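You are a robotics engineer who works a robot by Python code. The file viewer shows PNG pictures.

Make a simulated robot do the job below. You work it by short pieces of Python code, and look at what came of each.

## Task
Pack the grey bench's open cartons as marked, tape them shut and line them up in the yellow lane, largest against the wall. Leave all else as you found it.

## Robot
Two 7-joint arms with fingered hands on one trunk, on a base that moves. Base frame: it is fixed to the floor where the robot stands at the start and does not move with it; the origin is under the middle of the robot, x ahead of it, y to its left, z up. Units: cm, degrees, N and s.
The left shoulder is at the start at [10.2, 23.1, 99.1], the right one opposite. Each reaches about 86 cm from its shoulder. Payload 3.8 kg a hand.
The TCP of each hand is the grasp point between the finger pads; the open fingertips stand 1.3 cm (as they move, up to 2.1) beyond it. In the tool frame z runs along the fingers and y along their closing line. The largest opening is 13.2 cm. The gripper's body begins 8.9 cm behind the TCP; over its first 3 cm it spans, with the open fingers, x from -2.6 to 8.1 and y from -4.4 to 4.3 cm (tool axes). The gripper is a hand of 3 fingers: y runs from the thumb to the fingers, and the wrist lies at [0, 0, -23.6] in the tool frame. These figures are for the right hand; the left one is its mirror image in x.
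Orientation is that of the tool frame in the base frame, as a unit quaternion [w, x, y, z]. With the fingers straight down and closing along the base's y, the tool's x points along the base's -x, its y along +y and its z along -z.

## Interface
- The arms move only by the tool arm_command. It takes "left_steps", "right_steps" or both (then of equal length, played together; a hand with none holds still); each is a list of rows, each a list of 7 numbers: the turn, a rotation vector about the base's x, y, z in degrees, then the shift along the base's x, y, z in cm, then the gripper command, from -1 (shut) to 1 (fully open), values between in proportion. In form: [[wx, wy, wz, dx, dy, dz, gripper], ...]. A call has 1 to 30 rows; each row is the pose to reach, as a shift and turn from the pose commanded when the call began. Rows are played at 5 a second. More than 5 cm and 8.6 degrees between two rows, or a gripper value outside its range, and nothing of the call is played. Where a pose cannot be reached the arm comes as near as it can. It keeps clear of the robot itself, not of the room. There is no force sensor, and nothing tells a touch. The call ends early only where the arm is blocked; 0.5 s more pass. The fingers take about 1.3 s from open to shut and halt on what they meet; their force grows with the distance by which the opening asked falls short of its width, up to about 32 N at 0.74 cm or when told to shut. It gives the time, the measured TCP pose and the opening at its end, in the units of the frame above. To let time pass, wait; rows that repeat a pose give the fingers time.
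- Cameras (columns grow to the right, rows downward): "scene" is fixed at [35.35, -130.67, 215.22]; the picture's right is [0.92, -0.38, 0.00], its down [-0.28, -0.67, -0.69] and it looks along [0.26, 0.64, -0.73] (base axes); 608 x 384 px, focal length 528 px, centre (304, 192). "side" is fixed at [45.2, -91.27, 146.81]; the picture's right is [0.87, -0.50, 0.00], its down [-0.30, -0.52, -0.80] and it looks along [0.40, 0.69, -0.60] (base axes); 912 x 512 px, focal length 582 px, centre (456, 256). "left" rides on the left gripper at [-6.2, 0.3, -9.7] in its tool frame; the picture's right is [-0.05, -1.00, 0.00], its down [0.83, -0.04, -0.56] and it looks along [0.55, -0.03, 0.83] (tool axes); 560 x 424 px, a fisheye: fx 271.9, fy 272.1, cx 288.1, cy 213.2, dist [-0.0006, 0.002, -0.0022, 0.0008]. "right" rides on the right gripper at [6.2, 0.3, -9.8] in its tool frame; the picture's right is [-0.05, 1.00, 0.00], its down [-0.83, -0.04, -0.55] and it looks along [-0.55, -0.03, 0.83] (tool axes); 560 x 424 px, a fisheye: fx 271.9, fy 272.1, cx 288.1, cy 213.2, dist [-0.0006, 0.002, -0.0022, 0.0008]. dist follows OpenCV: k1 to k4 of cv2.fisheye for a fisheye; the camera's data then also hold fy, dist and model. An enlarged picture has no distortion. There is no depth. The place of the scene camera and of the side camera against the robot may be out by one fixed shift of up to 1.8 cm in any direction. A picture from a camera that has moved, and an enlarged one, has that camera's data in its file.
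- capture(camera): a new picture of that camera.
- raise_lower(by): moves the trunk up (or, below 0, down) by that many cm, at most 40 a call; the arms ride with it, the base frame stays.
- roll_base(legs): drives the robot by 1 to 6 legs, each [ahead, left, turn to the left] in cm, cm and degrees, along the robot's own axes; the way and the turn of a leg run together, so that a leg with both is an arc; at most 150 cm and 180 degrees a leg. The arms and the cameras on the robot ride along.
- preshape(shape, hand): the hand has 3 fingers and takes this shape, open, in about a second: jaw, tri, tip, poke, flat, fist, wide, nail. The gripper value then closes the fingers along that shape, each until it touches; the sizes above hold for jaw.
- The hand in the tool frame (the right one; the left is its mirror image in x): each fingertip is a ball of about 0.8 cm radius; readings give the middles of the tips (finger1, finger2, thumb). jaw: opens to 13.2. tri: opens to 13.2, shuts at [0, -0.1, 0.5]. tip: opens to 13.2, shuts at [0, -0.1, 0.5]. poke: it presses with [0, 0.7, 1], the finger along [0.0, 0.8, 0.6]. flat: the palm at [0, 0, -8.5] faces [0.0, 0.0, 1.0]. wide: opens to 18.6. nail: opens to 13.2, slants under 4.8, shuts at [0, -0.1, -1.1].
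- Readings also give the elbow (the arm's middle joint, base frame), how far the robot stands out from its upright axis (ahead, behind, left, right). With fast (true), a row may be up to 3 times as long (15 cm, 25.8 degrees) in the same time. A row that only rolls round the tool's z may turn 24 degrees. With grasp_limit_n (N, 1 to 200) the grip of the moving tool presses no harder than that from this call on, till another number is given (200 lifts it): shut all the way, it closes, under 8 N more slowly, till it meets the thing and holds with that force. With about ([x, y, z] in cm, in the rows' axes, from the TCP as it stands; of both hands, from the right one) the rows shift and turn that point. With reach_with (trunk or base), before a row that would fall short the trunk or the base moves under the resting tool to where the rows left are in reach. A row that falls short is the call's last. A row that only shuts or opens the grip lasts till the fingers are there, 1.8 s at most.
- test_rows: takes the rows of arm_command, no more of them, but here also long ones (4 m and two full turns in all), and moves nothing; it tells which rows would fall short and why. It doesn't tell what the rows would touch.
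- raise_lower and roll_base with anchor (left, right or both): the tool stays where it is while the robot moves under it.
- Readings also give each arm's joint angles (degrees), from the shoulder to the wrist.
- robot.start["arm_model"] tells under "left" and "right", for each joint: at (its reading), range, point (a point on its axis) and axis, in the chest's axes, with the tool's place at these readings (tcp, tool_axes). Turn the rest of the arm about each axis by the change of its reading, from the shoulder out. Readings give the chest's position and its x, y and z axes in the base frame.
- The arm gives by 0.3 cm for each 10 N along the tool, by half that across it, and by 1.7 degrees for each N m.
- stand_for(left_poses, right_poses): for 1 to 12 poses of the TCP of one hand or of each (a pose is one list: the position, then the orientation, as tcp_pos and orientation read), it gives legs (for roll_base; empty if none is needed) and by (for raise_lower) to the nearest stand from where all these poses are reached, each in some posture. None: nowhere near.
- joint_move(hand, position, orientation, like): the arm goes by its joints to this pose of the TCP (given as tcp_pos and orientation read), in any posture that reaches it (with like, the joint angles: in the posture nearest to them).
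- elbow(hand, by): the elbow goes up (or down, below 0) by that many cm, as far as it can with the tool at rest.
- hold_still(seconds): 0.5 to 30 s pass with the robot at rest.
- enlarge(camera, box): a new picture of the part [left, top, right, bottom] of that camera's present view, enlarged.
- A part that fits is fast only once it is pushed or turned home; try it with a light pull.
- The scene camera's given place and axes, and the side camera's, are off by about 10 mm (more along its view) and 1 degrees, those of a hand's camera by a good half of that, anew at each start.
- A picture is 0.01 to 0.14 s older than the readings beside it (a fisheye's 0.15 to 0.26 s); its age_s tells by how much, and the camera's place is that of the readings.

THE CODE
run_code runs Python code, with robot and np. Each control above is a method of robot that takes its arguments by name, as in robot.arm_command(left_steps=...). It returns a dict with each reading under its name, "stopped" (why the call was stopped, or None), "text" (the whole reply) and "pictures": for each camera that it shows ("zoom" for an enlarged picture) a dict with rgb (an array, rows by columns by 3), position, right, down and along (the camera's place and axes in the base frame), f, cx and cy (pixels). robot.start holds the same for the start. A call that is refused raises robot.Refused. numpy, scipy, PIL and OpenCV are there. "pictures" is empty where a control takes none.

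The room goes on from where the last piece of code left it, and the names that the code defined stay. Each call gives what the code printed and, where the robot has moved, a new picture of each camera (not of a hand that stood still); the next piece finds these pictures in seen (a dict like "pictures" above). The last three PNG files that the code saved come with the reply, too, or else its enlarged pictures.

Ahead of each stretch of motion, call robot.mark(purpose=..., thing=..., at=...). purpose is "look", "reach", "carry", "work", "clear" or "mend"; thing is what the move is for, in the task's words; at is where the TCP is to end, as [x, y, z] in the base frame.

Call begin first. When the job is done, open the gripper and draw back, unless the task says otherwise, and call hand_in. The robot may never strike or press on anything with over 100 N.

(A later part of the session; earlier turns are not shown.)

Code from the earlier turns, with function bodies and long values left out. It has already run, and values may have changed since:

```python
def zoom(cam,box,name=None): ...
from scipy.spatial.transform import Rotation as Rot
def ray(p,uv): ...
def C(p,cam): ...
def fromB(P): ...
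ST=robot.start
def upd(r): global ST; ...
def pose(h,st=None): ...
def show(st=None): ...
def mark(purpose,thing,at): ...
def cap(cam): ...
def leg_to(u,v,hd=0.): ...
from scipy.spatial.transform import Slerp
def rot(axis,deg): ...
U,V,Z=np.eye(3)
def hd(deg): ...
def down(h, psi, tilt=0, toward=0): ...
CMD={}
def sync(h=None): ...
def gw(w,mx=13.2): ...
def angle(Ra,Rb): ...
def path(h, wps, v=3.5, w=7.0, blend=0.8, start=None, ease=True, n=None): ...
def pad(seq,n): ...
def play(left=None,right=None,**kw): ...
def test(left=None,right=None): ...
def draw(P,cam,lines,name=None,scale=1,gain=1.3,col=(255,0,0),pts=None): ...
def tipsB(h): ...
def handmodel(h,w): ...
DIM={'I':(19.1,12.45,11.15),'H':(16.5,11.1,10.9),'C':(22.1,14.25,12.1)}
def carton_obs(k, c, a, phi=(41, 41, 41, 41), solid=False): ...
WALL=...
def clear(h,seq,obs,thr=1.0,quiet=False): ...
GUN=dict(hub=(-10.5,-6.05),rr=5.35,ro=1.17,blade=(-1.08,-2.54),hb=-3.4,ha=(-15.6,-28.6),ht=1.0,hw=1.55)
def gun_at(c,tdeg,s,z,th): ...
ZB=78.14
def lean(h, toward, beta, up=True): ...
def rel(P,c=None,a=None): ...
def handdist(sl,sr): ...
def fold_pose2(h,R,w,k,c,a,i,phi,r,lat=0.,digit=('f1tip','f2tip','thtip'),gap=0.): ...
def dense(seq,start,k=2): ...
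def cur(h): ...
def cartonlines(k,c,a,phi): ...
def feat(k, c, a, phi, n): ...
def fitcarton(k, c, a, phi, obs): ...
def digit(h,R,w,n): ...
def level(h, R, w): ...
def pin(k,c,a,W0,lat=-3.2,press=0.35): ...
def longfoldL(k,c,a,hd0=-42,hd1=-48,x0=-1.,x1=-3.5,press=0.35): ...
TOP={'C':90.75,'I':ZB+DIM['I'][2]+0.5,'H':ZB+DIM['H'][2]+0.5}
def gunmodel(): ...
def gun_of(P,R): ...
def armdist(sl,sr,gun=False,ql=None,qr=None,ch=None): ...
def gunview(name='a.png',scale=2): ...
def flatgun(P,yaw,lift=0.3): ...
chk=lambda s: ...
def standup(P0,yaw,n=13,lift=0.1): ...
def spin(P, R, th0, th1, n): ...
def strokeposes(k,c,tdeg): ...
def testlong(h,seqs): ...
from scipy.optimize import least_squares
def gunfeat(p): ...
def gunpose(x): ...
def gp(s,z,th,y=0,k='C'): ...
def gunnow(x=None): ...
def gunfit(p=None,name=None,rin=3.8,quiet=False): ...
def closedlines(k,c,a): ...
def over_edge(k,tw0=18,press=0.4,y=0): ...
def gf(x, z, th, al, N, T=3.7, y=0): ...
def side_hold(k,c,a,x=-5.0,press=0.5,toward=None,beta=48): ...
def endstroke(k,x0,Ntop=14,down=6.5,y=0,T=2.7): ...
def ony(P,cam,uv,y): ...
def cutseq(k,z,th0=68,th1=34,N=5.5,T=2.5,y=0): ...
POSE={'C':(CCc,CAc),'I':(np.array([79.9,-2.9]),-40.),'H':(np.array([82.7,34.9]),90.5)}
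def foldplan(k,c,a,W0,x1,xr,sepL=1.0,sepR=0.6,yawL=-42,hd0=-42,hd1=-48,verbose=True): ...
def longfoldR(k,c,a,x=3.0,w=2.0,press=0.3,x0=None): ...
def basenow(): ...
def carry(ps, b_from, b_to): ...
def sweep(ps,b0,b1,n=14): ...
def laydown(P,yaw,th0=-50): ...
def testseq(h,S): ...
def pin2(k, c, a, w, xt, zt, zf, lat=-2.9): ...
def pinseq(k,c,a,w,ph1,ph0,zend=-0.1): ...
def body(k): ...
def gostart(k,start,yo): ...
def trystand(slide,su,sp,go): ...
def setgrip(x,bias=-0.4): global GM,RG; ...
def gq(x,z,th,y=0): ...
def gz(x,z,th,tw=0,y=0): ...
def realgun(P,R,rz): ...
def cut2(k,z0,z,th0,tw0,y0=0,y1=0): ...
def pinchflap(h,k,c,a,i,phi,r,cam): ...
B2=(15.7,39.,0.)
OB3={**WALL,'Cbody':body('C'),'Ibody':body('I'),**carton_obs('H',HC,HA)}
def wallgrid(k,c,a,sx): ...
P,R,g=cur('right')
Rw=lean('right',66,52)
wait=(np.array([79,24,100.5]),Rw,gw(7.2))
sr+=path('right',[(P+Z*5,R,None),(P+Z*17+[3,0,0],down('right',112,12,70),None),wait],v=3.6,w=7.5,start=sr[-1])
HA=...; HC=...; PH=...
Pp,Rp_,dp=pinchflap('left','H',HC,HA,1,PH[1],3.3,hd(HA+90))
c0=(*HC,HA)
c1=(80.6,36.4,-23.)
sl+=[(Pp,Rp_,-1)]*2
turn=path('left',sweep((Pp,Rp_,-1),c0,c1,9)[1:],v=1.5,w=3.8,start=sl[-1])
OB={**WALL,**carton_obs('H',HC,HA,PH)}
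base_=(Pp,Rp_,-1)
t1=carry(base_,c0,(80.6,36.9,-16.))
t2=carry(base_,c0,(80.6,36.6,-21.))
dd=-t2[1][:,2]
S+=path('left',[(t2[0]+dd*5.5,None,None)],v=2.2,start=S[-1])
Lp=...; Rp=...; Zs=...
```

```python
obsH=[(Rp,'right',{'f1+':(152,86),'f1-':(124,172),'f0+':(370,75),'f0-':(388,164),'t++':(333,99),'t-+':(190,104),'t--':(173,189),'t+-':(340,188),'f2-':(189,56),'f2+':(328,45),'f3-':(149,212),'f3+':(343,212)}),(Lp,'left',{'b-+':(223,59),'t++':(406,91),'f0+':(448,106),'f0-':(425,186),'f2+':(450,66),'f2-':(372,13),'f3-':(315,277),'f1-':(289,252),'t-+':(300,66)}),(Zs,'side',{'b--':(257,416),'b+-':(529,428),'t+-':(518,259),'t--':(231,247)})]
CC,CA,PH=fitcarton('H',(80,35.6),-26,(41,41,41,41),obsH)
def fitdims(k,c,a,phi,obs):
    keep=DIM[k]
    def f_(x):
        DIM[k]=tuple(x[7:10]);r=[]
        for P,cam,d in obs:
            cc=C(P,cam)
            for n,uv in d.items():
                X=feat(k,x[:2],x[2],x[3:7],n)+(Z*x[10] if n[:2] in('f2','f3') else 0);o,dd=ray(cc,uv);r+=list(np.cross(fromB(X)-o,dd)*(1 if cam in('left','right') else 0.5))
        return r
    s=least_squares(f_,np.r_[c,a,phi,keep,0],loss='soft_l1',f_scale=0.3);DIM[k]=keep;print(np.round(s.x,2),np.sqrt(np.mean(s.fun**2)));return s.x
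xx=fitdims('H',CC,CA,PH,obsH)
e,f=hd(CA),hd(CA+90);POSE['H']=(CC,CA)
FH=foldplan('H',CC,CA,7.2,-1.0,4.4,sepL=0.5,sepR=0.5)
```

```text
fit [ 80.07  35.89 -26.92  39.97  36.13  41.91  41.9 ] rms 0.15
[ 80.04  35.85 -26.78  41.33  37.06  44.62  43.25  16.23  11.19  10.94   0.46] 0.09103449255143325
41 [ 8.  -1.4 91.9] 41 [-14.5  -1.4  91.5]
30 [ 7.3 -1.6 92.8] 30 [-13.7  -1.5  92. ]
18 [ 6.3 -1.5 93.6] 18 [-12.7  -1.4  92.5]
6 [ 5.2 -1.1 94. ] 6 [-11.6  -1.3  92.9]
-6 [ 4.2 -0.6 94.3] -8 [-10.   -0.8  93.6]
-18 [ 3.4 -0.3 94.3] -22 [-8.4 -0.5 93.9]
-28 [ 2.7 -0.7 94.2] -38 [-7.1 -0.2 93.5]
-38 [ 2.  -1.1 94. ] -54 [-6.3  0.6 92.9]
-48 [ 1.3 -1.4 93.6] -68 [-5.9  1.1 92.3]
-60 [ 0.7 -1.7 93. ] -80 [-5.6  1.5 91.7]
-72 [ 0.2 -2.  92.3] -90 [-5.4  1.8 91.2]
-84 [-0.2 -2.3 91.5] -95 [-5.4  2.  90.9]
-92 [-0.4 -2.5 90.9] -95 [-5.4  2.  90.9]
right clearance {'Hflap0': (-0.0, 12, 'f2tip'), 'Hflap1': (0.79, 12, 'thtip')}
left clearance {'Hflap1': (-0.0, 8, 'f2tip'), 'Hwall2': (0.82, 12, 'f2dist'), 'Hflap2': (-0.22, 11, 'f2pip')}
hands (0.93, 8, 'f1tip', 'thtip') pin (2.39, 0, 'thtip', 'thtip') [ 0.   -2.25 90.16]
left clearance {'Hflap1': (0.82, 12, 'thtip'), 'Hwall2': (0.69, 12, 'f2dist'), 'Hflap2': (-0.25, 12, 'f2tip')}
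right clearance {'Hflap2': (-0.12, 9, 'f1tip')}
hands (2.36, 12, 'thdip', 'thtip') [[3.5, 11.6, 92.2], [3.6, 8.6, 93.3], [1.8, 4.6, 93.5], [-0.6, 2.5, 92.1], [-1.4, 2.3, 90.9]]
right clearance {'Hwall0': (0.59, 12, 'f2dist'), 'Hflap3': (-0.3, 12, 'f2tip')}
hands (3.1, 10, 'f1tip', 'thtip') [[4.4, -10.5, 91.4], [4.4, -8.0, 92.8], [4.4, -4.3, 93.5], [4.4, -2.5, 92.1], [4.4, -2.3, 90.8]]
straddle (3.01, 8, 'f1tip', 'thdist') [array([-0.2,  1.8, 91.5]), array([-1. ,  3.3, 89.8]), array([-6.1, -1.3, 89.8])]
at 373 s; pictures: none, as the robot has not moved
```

```python
DIM['H']=(16.3,11.2,10.93);CC,CA=xx[:2].copy(),float(xx[2]);e,f=hd(CA),hd(CA+90);L,W,H=DIM['H'];TOP['H']=zr=ZB+H+0.55
def shortfold2(k,c,a,W0):
    F=DIM[k][1]/2;f=hd(a+90)
    ph1=[38,28,17,5,-8,-22,-38,-54,-68,-80,-87,-88,-88]
    ph0=[41,30,18,6,-6,-18,-28,-38,-48,-60,-72,-84,-91];SR=[];SL=[]
    for p0,p1 in zip(ph0,ph1):
        R=lean('right',a+90,np.interp(p0,[-95,-20,41],[32,45,52]));Rv=level('right',R,W0)
        R=Slerp([0,1],Rot.from_matrix([R,Rv]))(np.interp(p0,[-90,-50],[1,0])).as_matrix();R=rot(f,np.interp(p0,[-90,-60,-30,10],[0,9,9,0]))@R
        SR.append((fold_pose2('right',R,W0,k,c,a,0,p0,np.interp(p0,[-90,0,41],[F-1.9,F-1.5,F-0.6]),np.interp(p0,[-90,-50,-12],[-3.1,-2.0,-0.5]),('f1tip','f2tip')),R,gw(W0)))
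        R=lean('left',a-42,np.interp(p1,[-95,0,41],[45,52,55]))
        SL.append((fold_pose2('left',R,0.3,k,c,a,1,p1,np.interp(p1,[-95,0,41],[F-2.4,F-1.5,F-0.6]),np.interp(p1,[-88,-20],[2.6,0.5])),R,gw(0.3)))
    return (SR[0][0]+hd(a)*1.4,*SR[0][1:]),(SL[0][0]-hd(a)*1.4,*SL[0][1:]),SR,SL,ph0,ph1
pr,pl,SR,SL,ph0,ph1=shortfold2('H',CC,CA,7.0)
for a_,b_,p,q in zip(SR,SL,ph0,ph1): print(p,np.round(rel(a_[0]),1),np.round(rel(a_[0]+digit('right',a_[1],7,'thtip')),1),q,np.round(rel(b_[0]),1))
ob=lambda i:carton_obs('H',CC,CA,(ph0[i],ph1[i],42,42))
clear('right',SR,ob,1.2);clear('left',SL,ob,1.2);print('hands',handdist(SL,SR))
Pl=CMD['left'][0]
sl=path('left',[(pl[0]+Z*4.5-e*3,pl[1],gw(0.3)),pl],v=2.5,w=8.2,blend=0.6)
sr=path('right',[(pr[0]+Z*5+e*0.6,pr[1],pr[2]),pr],v=2.2,blend=0.6);sr=[cur('right')]*(len(sl)-len(sr))+sr
OB={**WALL,**carton_obs('H',CC,CA,(41,37,43,43))};print(len(sl),len(sr))
clear('right',sr,OB,1.5);clear('left',sl,OB,1.5)
r=test(left=sl+SL,right=sr+SR)
```

```text
41 [ 8.  -1.4 92. ] [ 3.7 -1.  91.7] 38 [-14.2  -1.5  91.7]
30 [ 7.3 -1.5 92.9] [ 3.  -1.1 92.6] 28 [-13.5  -1.6  92.2]
18 [ 6.3 -1.4 93.7] [ 2.  -1.  93.4] 17 [-12.5  -1.5  92.6]
6 [ 5.2 -1.  94.2] [ 0.9 -0.6 94. ] 5 [-11.4  -1.4  93.1]
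-6 [ 4.3 -0.4 94.6] [ 0.  -0.  94.5] -8 [-9.8 -0.8 93.8]
-18 [ 3.5 -0.3 94.8] [-0.8  0.  94.9] -22 [-8.2 -0.7 94.1]
-28 [ 2.9 -0.6 94.8] [-1.4 -0.3 95.1] -38 [-6.8 -0.5 93.8]
-38 [ 2.3 -1.  94.6] [-2.  -0.6 94.9] -54 [-6.   0.1 93.1]
-48 [ 1.7 -1.3 94.2] [-2.6 -1.  94.5] -68 [-5.4  0.7 92.5]
-60 [ 1.  -1.7 93.5] [-3.3 -1.6 93.7] -80 [-5.1  1.1 91.8]
-72 [ 0.4 -2.2 92.4] [-3.9 -2.2 92.3] -87 [-4.9  1.4 91.4]
-84 [ 0.  -2.6 91.3] [-4.3 -2.8 90.8] -88 [-4.9  1.4 91.3]
-91 [-0.1 -2.9 90.7] [-4.4 -3.1 90. ] -88 [-4.9  1.4 91.3]
right clearance {'Hflap0': (-0.0, 12, 'f2tip'), 'Hflap1': (-0.2, 12, 'thtip')}
left clearance {'Hflap1': (-0.0, 12, 'f2tip'), 'Hflap2': (0.53, 11, 'f2pip')}
hands (0.94, 8, 'f1tip', 'thtip')
20 20
right clearance {'Hflap0': (1.29, 19, 'f1tip')}
left clearance {'Hflap1': (1.47, 19, 'f1dip')}
every row is in reach
left fingertips at the last pose, as now bent (base frame): [[82.8, 30.2, 92.0], [82.4, 31.8, 90.2], [77.8, 29.8, 91.2]]
right fingertips at the last pose, as now bent (base frame): [[86.2, 23.7, 91.3], [85.4, 21.9, 90.0], [77.9, 26.6, 90.1]]
at 373 s; pictures: scene, side
```

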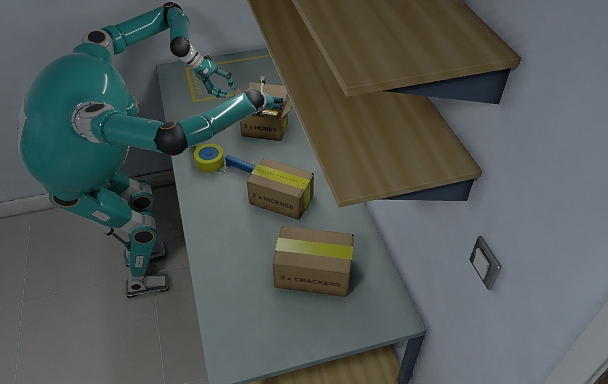

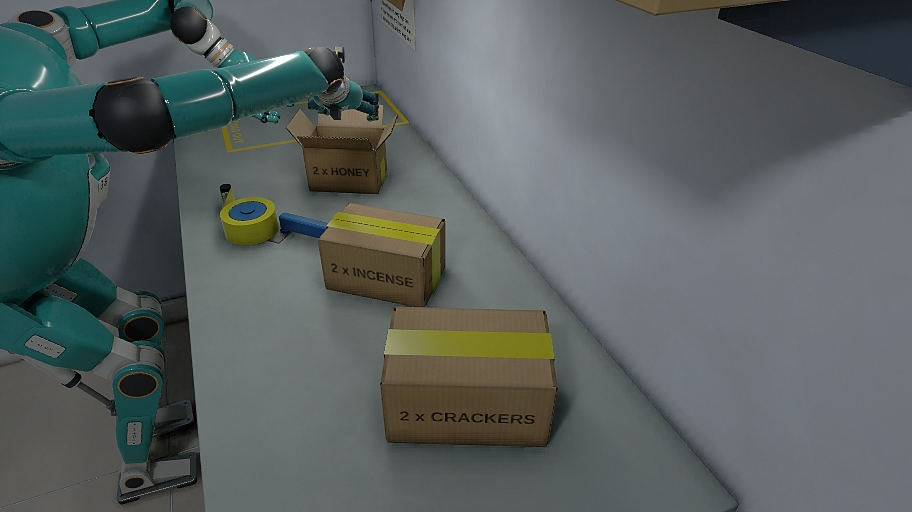

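```python
import inspect
show()
print(CC,CA,POSE,TOP)
```

```text
left P [67.79 41.49 95.84] x [-0.36 -0.93 -0.  ] z [ 0.61 -0.23 -0.76] w 3.2 q [106.8, 55.1, -64.5, 126.0, -123.0, 83.8, 74.9] elb [ 52.85  76.65 110.93]
right P [ 79.    23.62 100.47] x [0.26 0.56 0.79] z [ 0.32  0.72 -0.62] w 6.98 q [117.6, 78.2, -89.6, 87.8, 141.8, -44.2, 40.0] elb [ 45.08  -7.49 117.49]
base [15.54 39.13] -0.25 chest [ 19.23  39.18 108.72] [0.8982, -0.1027, -0.4274] trunk [-38.7, 9.4] t 373.4 out [69.6, 28.0, 44.0, 54.0]
[80.04 35.85] -26.776946419754914 {'C': (array([ 79.09, -36.25]), np.float64(-24.599440496407446)), 'I': (array([76.85, -3.27]), np.float64(-38.21971221651067)), 'H': (array([80.07, 35.89]), np.float64(-26.917808166528488))} {'C': 90.75, 'I': 89.75, 'H': 89.61999999999999}
at 373 s; pictures: none, as the robot has not moved
```

```python
import linecache
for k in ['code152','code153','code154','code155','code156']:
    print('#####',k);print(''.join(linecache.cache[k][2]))
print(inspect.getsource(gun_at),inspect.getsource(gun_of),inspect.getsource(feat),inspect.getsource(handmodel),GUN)
a=cap('side');b=cap('left');c_=cap('right')
draw(a,'side',cartonlines('H',CC,CA,(41,37,43,43)),'a.png',1)
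draw(b,'left',cartonlines('H',CC,CA,(41,37,43,43)),'b.png',2)
draw(c_,'right',cartonlines('H',CC,CA,(41,37,43,43)),'c.png',2)
```

```text
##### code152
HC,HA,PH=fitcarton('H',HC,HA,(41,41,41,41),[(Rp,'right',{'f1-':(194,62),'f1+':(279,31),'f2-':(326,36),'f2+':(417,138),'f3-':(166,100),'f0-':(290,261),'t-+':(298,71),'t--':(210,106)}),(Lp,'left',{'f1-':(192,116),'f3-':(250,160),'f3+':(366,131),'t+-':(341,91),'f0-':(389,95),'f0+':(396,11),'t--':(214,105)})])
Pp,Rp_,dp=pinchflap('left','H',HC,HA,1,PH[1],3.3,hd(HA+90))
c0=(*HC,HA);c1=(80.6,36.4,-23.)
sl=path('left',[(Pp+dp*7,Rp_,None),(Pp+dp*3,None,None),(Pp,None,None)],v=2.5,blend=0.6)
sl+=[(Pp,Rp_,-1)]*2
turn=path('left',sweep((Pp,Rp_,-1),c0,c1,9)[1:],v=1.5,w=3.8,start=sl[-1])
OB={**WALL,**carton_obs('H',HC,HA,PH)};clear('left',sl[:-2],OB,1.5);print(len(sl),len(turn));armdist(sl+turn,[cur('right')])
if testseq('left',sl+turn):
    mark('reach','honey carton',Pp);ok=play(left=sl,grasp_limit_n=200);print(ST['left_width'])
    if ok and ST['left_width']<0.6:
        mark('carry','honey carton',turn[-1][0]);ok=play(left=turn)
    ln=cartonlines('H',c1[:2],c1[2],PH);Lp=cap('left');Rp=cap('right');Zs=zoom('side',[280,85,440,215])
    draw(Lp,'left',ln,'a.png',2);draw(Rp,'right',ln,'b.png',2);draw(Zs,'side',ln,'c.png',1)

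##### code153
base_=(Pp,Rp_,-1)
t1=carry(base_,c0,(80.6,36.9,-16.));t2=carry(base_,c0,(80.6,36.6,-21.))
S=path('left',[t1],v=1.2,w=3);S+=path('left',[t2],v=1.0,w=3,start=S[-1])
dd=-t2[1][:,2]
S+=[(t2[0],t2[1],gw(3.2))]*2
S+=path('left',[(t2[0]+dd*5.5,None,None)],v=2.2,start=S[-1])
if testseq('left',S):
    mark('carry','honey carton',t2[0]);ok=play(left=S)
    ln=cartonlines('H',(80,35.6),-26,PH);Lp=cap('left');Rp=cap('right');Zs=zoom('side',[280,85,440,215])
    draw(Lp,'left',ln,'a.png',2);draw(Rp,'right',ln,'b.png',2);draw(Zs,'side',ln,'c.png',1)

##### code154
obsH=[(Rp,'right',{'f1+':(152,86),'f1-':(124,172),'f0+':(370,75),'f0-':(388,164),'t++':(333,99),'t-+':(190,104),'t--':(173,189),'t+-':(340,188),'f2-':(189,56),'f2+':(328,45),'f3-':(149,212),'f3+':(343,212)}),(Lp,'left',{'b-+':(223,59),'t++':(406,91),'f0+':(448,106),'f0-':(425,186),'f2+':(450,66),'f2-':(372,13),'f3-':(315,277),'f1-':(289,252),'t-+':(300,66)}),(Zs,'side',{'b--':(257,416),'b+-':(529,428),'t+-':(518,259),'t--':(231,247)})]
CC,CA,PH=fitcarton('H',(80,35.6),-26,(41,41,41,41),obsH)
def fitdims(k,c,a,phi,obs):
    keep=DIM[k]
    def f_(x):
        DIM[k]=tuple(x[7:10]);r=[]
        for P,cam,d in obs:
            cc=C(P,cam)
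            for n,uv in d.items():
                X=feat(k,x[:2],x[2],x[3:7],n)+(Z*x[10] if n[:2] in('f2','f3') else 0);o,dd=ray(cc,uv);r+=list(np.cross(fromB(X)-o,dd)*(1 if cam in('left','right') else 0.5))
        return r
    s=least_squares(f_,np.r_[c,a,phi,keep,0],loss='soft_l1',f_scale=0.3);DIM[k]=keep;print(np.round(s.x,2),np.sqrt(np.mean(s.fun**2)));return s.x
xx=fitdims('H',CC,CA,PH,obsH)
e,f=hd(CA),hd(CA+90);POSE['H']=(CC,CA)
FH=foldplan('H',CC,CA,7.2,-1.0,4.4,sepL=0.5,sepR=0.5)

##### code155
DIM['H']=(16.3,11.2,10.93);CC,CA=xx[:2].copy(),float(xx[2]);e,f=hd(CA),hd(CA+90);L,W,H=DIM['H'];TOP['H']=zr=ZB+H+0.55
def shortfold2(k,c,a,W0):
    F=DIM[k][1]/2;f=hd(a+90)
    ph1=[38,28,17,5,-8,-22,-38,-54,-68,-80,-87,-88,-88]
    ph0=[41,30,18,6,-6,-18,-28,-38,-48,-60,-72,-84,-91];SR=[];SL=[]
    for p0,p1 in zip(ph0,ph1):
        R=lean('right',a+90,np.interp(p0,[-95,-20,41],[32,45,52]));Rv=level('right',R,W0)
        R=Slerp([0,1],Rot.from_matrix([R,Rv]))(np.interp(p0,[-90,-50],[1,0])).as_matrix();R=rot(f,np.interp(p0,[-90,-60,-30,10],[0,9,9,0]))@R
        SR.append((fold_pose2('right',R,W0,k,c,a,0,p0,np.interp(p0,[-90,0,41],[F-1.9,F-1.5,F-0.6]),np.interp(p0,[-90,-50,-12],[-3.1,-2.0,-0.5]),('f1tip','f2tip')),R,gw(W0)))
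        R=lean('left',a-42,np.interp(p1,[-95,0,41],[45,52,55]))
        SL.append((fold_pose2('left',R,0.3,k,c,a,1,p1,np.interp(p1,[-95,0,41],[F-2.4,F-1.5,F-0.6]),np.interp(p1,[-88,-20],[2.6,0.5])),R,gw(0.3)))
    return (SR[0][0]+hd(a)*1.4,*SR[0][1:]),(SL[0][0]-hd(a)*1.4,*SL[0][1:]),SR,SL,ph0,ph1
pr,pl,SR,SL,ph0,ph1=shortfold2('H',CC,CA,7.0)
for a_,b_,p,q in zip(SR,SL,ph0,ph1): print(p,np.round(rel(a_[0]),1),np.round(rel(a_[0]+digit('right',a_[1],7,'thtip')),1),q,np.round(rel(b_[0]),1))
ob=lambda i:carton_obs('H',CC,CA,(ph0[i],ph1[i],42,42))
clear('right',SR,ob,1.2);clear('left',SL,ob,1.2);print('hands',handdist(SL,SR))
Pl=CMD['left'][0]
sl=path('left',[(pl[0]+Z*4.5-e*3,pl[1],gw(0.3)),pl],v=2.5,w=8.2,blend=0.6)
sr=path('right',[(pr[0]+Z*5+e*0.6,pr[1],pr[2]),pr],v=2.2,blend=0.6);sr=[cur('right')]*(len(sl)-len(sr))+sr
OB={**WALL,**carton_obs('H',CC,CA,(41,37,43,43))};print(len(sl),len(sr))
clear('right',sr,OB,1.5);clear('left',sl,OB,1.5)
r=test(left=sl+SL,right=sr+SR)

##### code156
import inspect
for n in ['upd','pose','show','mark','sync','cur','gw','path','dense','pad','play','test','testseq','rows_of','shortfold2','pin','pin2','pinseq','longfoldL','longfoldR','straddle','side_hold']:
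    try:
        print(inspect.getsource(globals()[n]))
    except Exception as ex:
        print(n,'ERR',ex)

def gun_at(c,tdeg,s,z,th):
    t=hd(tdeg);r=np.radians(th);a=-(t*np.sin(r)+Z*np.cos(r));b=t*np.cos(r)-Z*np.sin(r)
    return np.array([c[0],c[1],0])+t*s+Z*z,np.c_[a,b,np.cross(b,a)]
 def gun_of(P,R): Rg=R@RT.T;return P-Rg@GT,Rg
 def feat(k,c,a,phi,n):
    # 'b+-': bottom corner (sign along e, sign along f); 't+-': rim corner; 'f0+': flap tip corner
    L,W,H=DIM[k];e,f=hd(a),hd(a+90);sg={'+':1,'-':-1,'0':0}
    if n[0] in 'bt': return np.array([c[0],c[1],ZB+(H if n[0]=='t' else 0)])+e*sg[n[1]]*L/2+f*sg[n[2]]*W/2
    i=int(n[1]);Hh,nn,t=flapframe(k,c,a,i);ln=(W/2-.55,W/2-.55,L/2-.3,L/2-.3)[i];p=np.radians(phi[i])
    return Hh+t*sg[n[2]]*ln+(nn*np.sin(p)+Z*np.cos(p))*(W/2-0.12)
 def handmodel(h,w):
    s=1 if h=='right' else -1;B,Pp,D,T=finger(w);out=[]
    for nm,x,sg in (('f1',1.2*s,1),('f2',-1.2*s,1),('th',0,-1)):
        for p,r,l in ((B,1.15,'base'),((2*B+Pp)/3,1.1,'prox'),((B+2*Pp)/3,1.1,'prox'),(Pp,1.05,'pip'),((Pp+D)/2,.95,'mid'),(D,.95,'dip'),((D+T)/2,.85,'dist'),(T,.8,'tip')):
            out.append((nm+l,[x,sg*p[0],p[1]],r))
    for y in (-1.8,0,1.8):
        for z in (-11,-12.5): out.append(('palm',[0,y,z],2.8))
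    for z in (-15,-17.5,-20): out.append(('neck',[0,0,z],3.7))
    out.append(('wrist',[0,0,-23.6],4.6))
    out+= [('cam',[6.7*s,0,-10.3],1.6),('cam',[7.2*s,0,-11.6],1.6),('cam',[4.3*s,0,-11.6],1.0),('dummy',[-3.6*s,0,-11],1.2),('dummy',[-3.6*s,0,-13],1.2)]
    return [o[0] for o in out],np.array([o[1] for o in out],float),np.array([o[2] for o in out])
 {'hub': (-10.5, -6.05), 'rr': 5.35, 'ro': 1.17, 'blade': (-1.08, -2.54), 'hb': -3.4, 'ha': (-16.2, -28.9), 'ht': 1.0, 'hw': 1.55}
at 373 s; pictures: a.png, b.png, c.png
```

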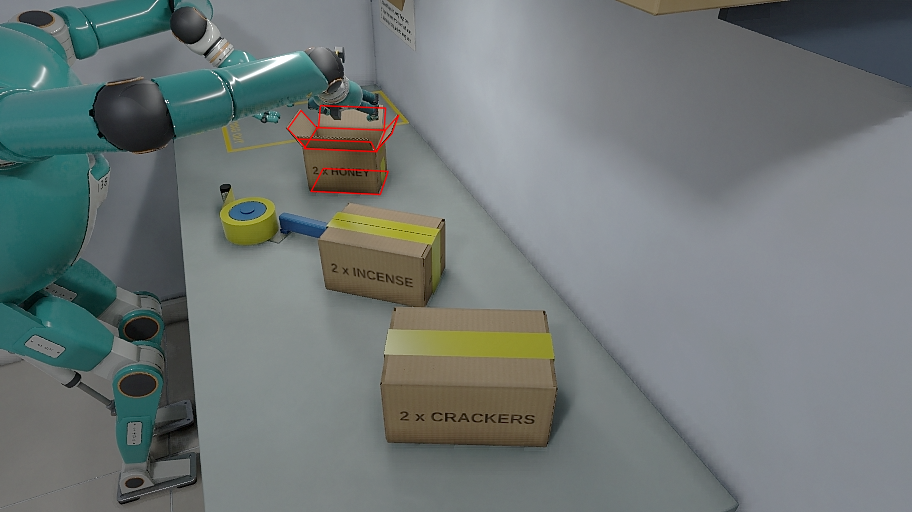

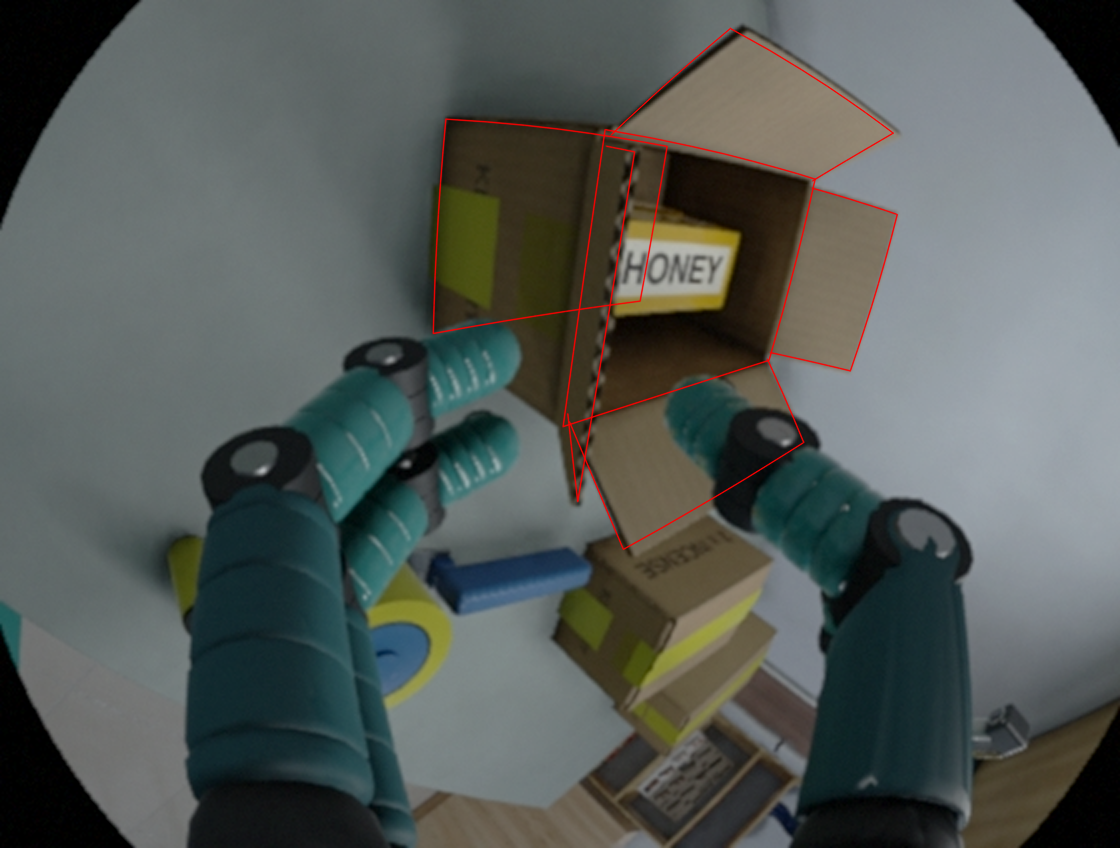

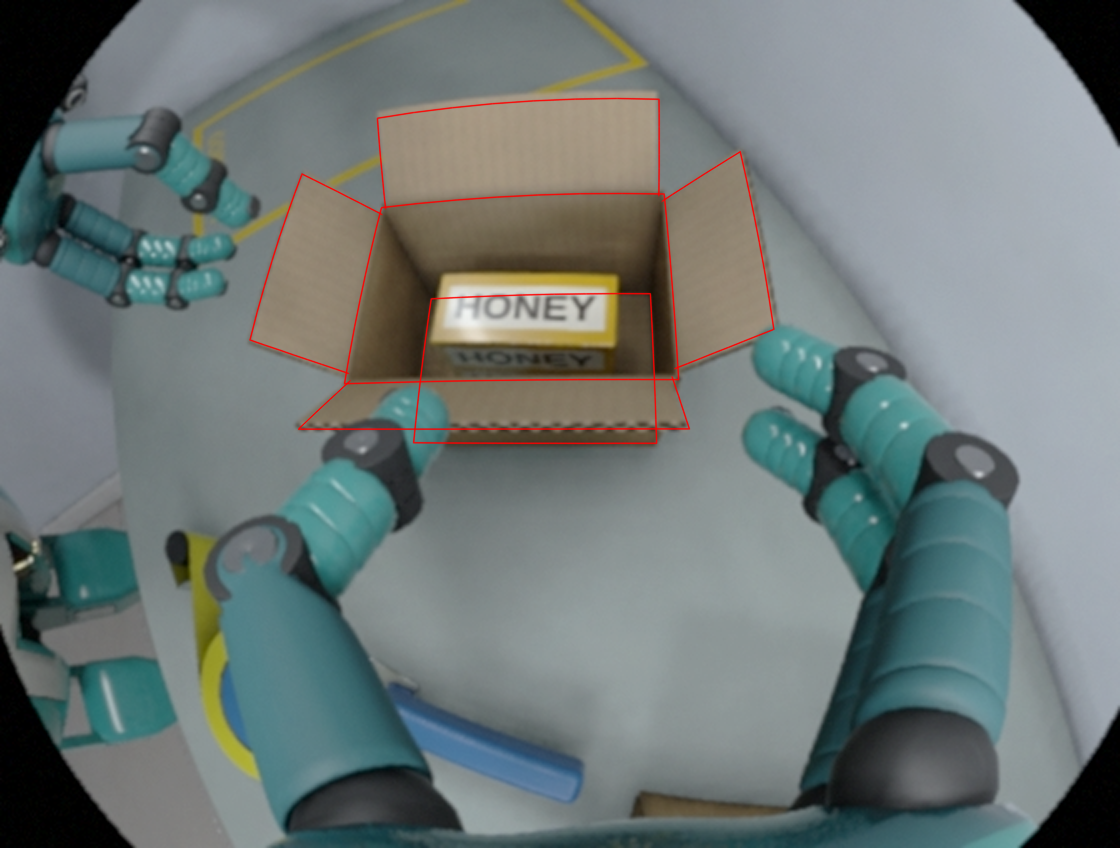

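```python
LS=sl+dense(SL[:5],sl[-1])+SL[5:];RS=sr+dense(SR[:5],sr[-1])+SR[5:]
print(len(LS),len(RS))
mark('work','short flaps of the honey carton',RS[-1][0])
ok=play(left=LS,right=RS)
ln=cartonlines('H',CC,CA,(-88,-88,43,43));Lp=cap('left');Rp=cap('right');Zs=zoom('side',[270,70,450,215])
draw(Lp,'left',ln,'a.png',2);draw(Rp,'right',ln,'b.png',2);draw(Zs,'side',ln,'c.png',1)
```

```text
38 38
left err [-0.09  0.17  0.21] 0.3 w 0.26
right err [-0.11  0.05  0.26] 0.3 w 6.75
at 382 s; pictures: scene, right, left, side, a.png, b.png, c.png
```

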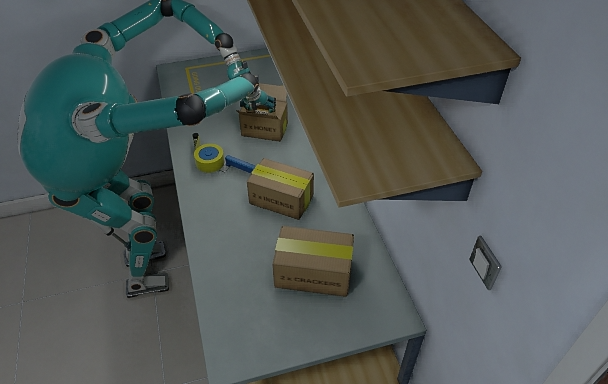

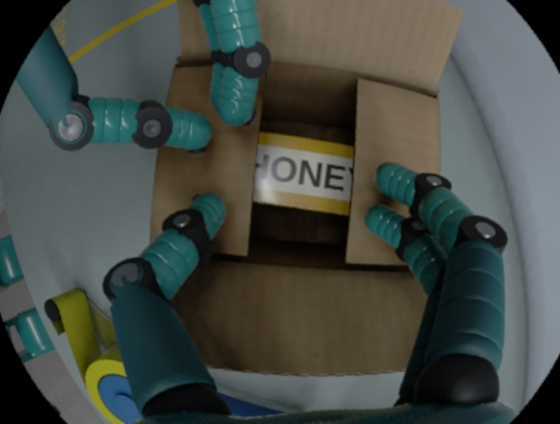

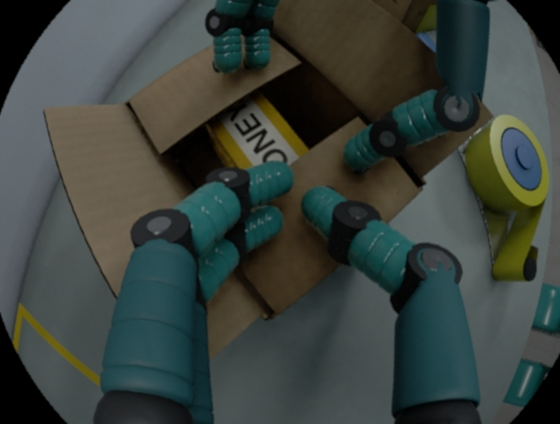

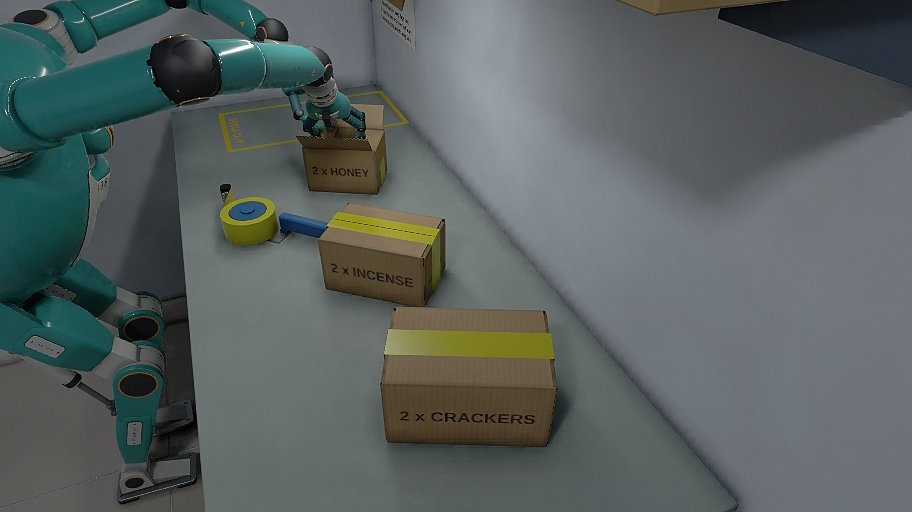

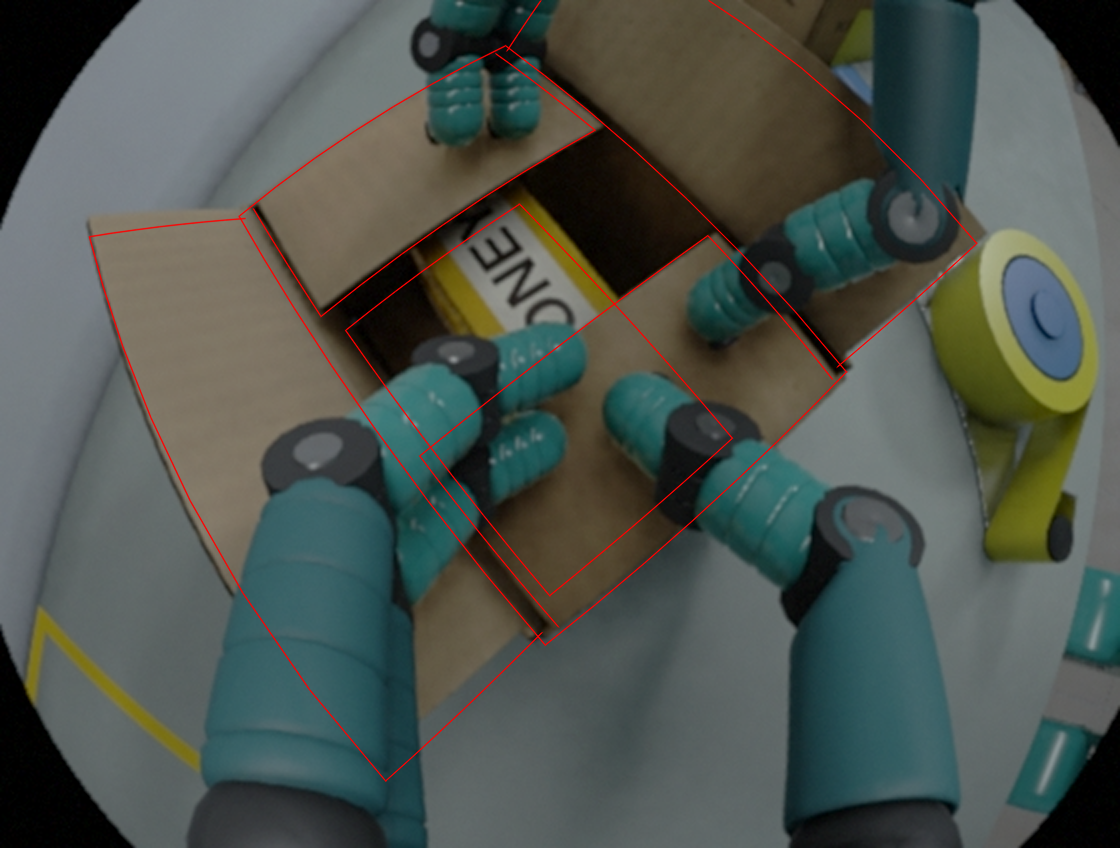

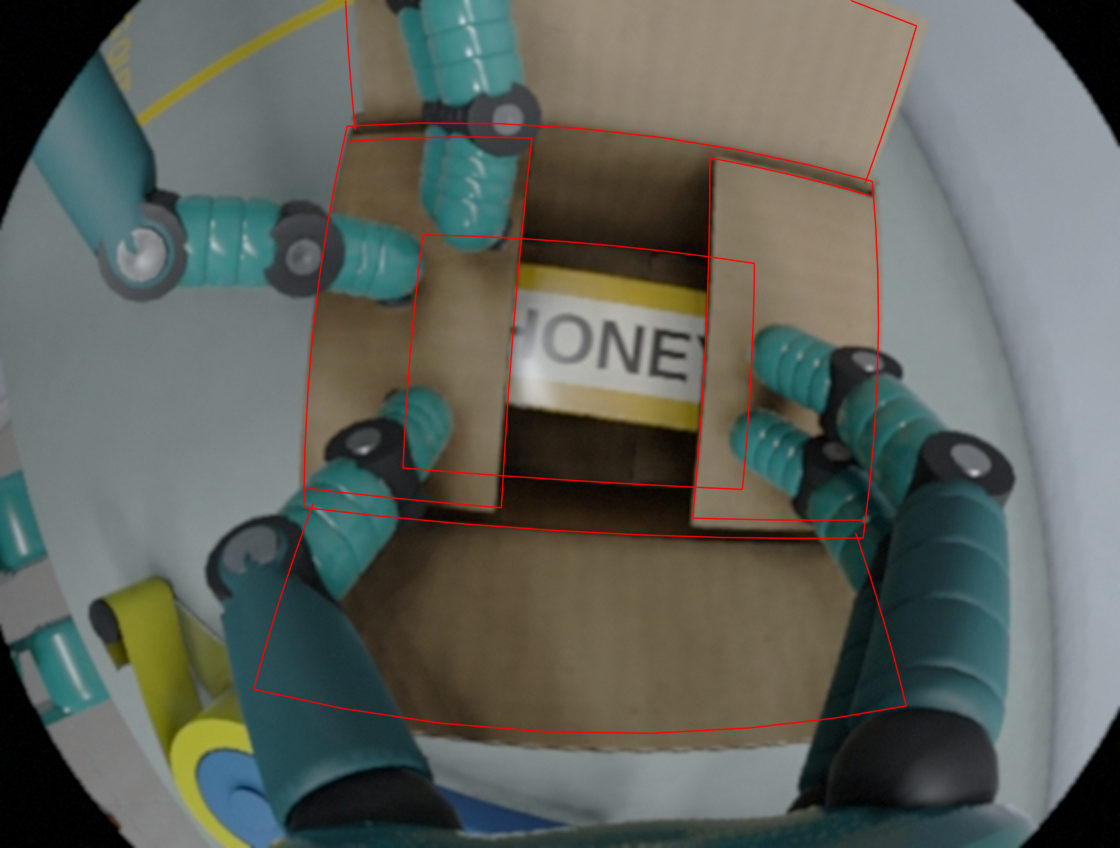

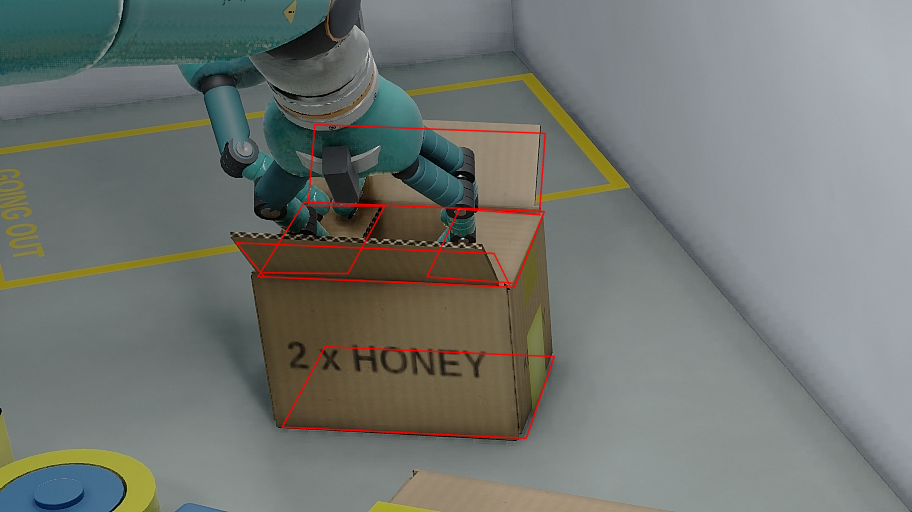

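```python
ks=sorted([k for k in linecache.cache if k.startswith('code')],key=lambda s:int(s[4:]))
WP=10.8
print([np.round(rel(x),1) for x in tipsB('left')],[np.round(rel(x),1) for x in tipsB('right')])
sr=[pin('H',CC,CA,w_,lat=-3.0,press=p_) for w_,p_ in ((7.8,0.35),(8.8,0.4),(9.8,0.5),(WP,0.6),(WP,0.75),(WP,0.85))]
print([np.round(rel(s[0]),2) for s in [cur('right')]+sr],angle(sr[0][1],CMD['right'][1]))
p2,S2,ph2=longfoldL('H',CC,CA,-32,-42,x0=0,x1=-1.6)
S2=[(p+f*np.interp(q,[-72,-34],[0.8,0]),r,g) for (p,r,g),q in zip(S2,ph2)];S2[-1]=(S2[-1][0]+Z*0.05,*S2[-1][1:])
P=CMD['left'][0]
sl=[cur('left')]*2+path('left',[(P+Z*3-e*0.3,None,None),(P+Z*7.0+f*1.5,None,None),(p2[0]+Z*6.0-f*1.5-e*1.5,p2[1],None),(p2[0]+Z*3+f*0.3,None,None),p2],v=2.8,blend=0.5)
OB={**WALL,**carton_obs('H',CC,CA,(-90,-90,42,43))}
clear('left',sl[3:],OB,2);clear('left',S2,lambda i:{**WALL,**carton_obs('H',CC,CA,(-90,-90,ph2[i],42))},2)
clear('right',[sr[-1]]*len(ph2),lambda i:carton_obs('H',CC,CA,(None,None,ph2[i],42)),2)
print(handdist(sl,pad(sr,len(sl))),handdist(S2,[sr[-1]]*len(S2)))
r=test(left=sl+S2,right=sr)
if 'every row' in r['text']:
    mark('work','long flap of the honey carton',sl[-1][0]);ok=play(left=sl,right=sr)
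    print([np.round(rel(x),1) for x in tipsB('left')],[np.round(rel(x),1) for x in tipsB('right')])
    ln=cartonlines('H',CC,CA,(-90,-90,42,43));Lp=cap('left');Rp=cap('right')
    draw(Lp,'left',ln,'a.png',2);draw(Rp,'right',ln,'b.png',2)
```

```text
[array([-3.5,  1.5, 92. ]), array([-4.4,  2.9, 90.2]), array([-5.6,  0.6, 91.3])] [array([ 3.8, -1.1, 91.5]), array([ 3.8, -3.2, 90.2]), array([-4.6, -3.2, 90.3])]
[array([-0.13, -2.86, 90.68]), array([-0.  , -3.  , 90.19]), array([-0.  , -3.  , 90.15]), array([-0.  , -3.  , 90.04]), array([-0.  , -3.  , 89.95]), array([-0. , -3. , 89.8]), array([-0. , -3. , 89.7])] 1.0213737058632961
left clearance {'Hflap2': (1.5, 9, 'thdip')}
left clearance {'Hflap1': (0.3, 12, 'f2tip'), 'Hwall2': (0.74, 12, 'f2dist'), 'Hflap2': (-0.2, 12, 'f2tip')}
right clearance {'Hwall0': (0.54, 12, 'f2dist'), 'Hwall1': (0.6, 0, 'thdist'), 'Hflap2': (0.5, 10, 'f1tip'), 'Hwall3': (0.79, 12, 'thdist'), 'Hflap3': (0.77, 0, 'thdip')}
(2.47, 1, 'thtip', 'thtip') (3.36, 12, 'thdip', 'thtip')
every row is in reach
left fingertips at the last pose, as now bent (base frame): [[84.5, 28.7, 91.6], [84.4, 30.4, 89.8], [82.2, 29.1, 90.8]]
right fingertips at the last pose, as now bent (base frame): [[86.2, 23.4, 90.2], [84.9, 21.7, 88.9], [78.0, 26.5, 89.2]]
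left err [-0.14  0.14  0.15] 0.1 w 0.28
right err [0.01 0.04 0.58] 0.3 w 9.78
[array([ 3.8, 14. , 93.2]), array([ 2.6, 14.7, 91.2]), array([ 1.9, 12.6, 92.3])] [array([ 5.9, -1.1, 90.8]), array([ 5.5, -3.1, 89.4]), array([-5.6, -3.2, 89.6])]
at 385 s; pictures: scene, right, left, side, a.png, b.png
```

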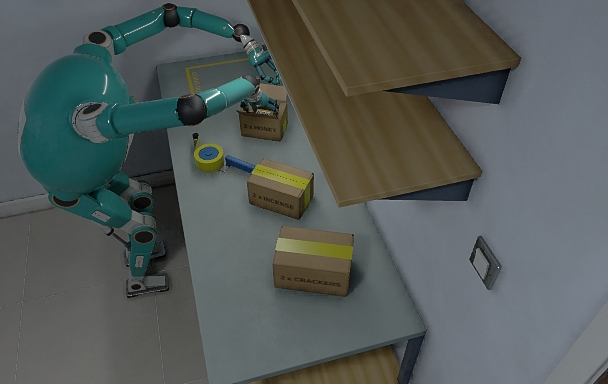

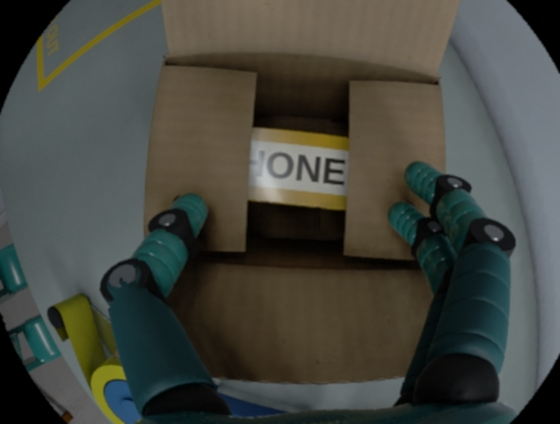

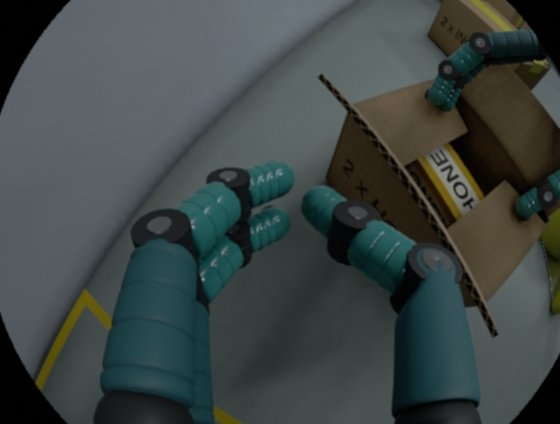

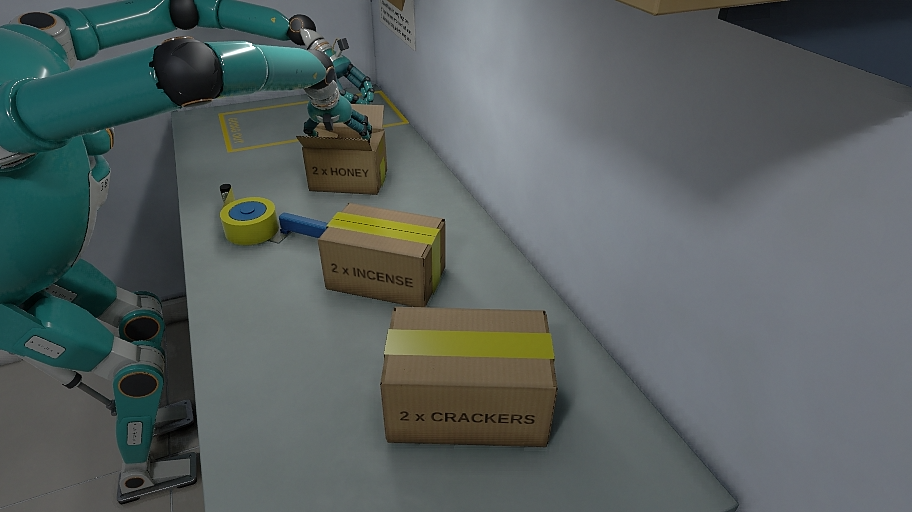

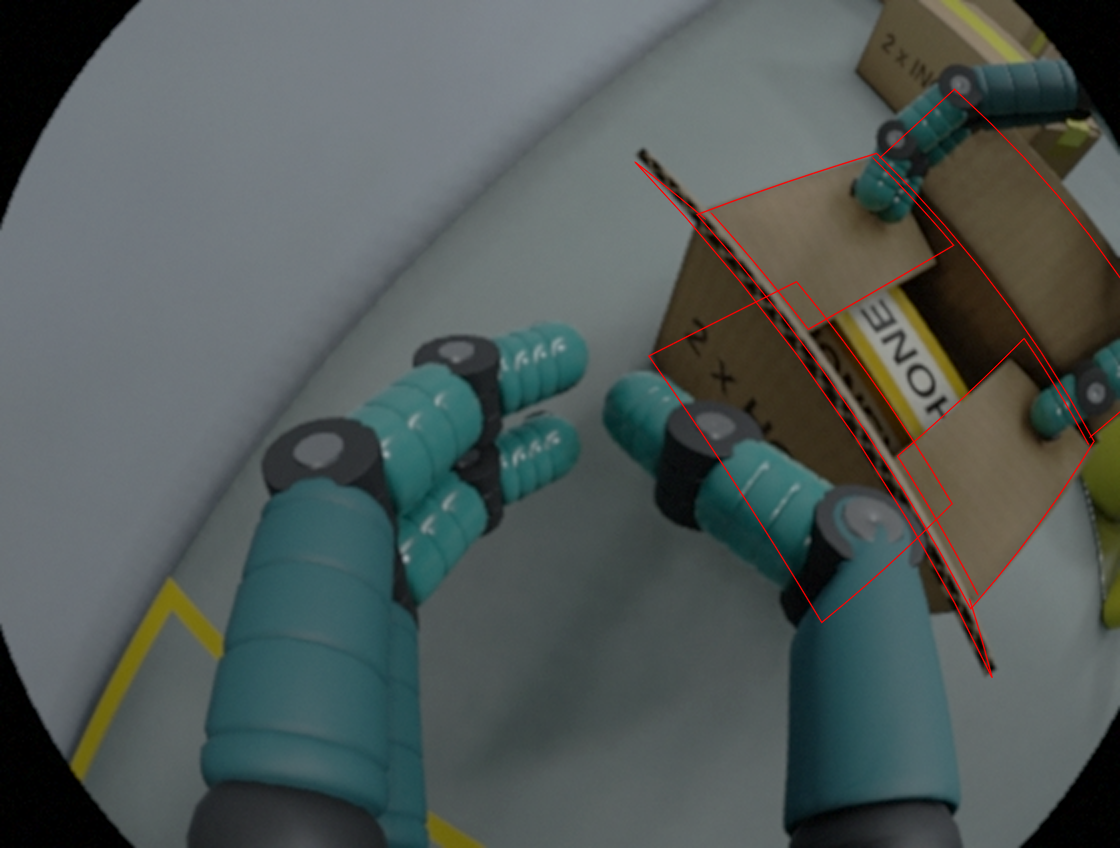

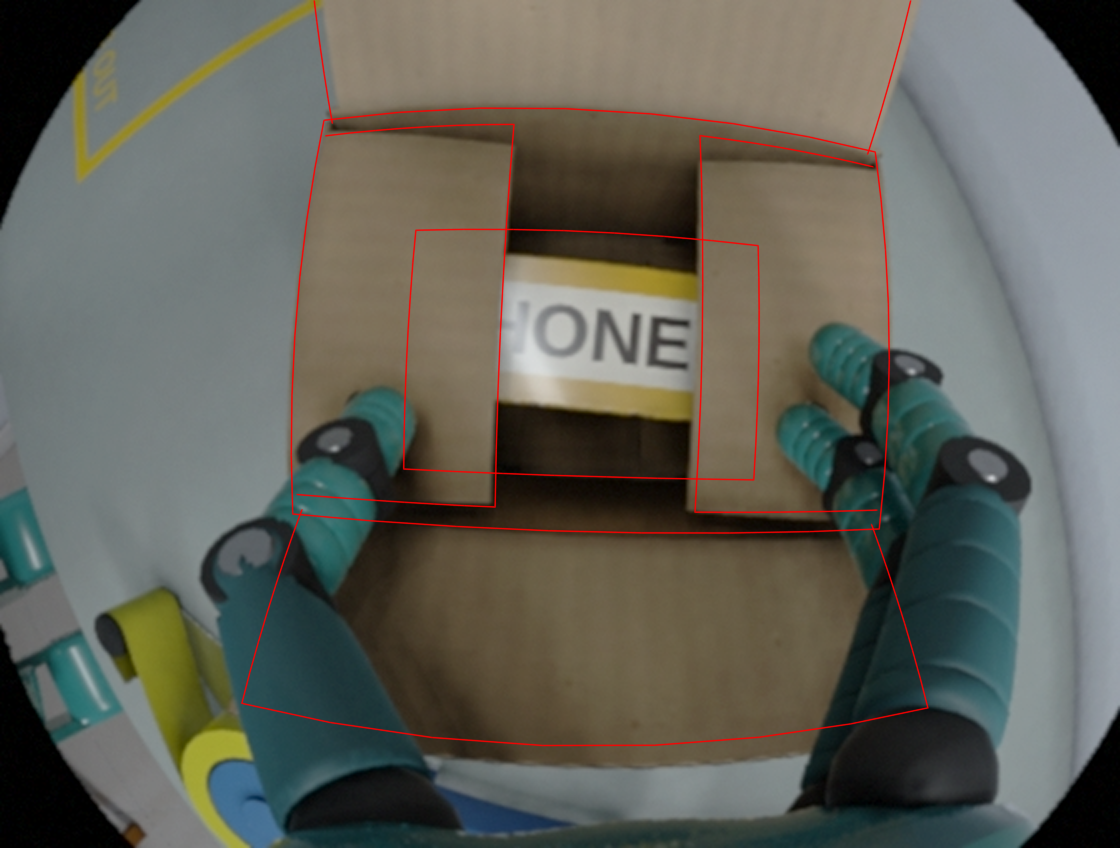

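```python
SL=dense(S2[:6],sl[-1])+S2[6:]
P,R,g=cur('right');sr=[(P,R,g)]*(len(SL)-6)+path('right',[(P-f*0.15+Z*0.2,None,None)],n=3)
mark('work','long flap of the honey carton',SL[-1][0]);ok=play(left=SL,right=sr)
print([np.round(rel(x),1) for x in tipsB('left')],[np.round(rel(x),1) for x in tipsB('right')])
ln=cartonlines('H',CC,CA,(None,None,-90,42));Rp=cap('right');Lp=cap('left');Zs=zoom('side',[270,70,450,215])
draw(Lp,'left',ln,'a.png',2);draw(Rp,'right',ln,'b.png',2);draw(Zs,'side',ln,'c.png',1);
```

```text
left err [ 0.24 -0.06  0.75] 0.7 w 0.3
right err [-0.06  0.24  0.64] 0.3 w 10.34
[array([ 0. ,  2.2, 92.2]), array([-1.1,  3.6, 90.5]), array([-2.1,  1.2, 91.5])] [array([ 5.9, -1.1, 91. ]), array([ 5.9, -3.2, 89.6]), array([-6. , -3.2, 89.8])]
at 389 s; pictures: scene, right, left, side, a.png, b.png, c.png
```

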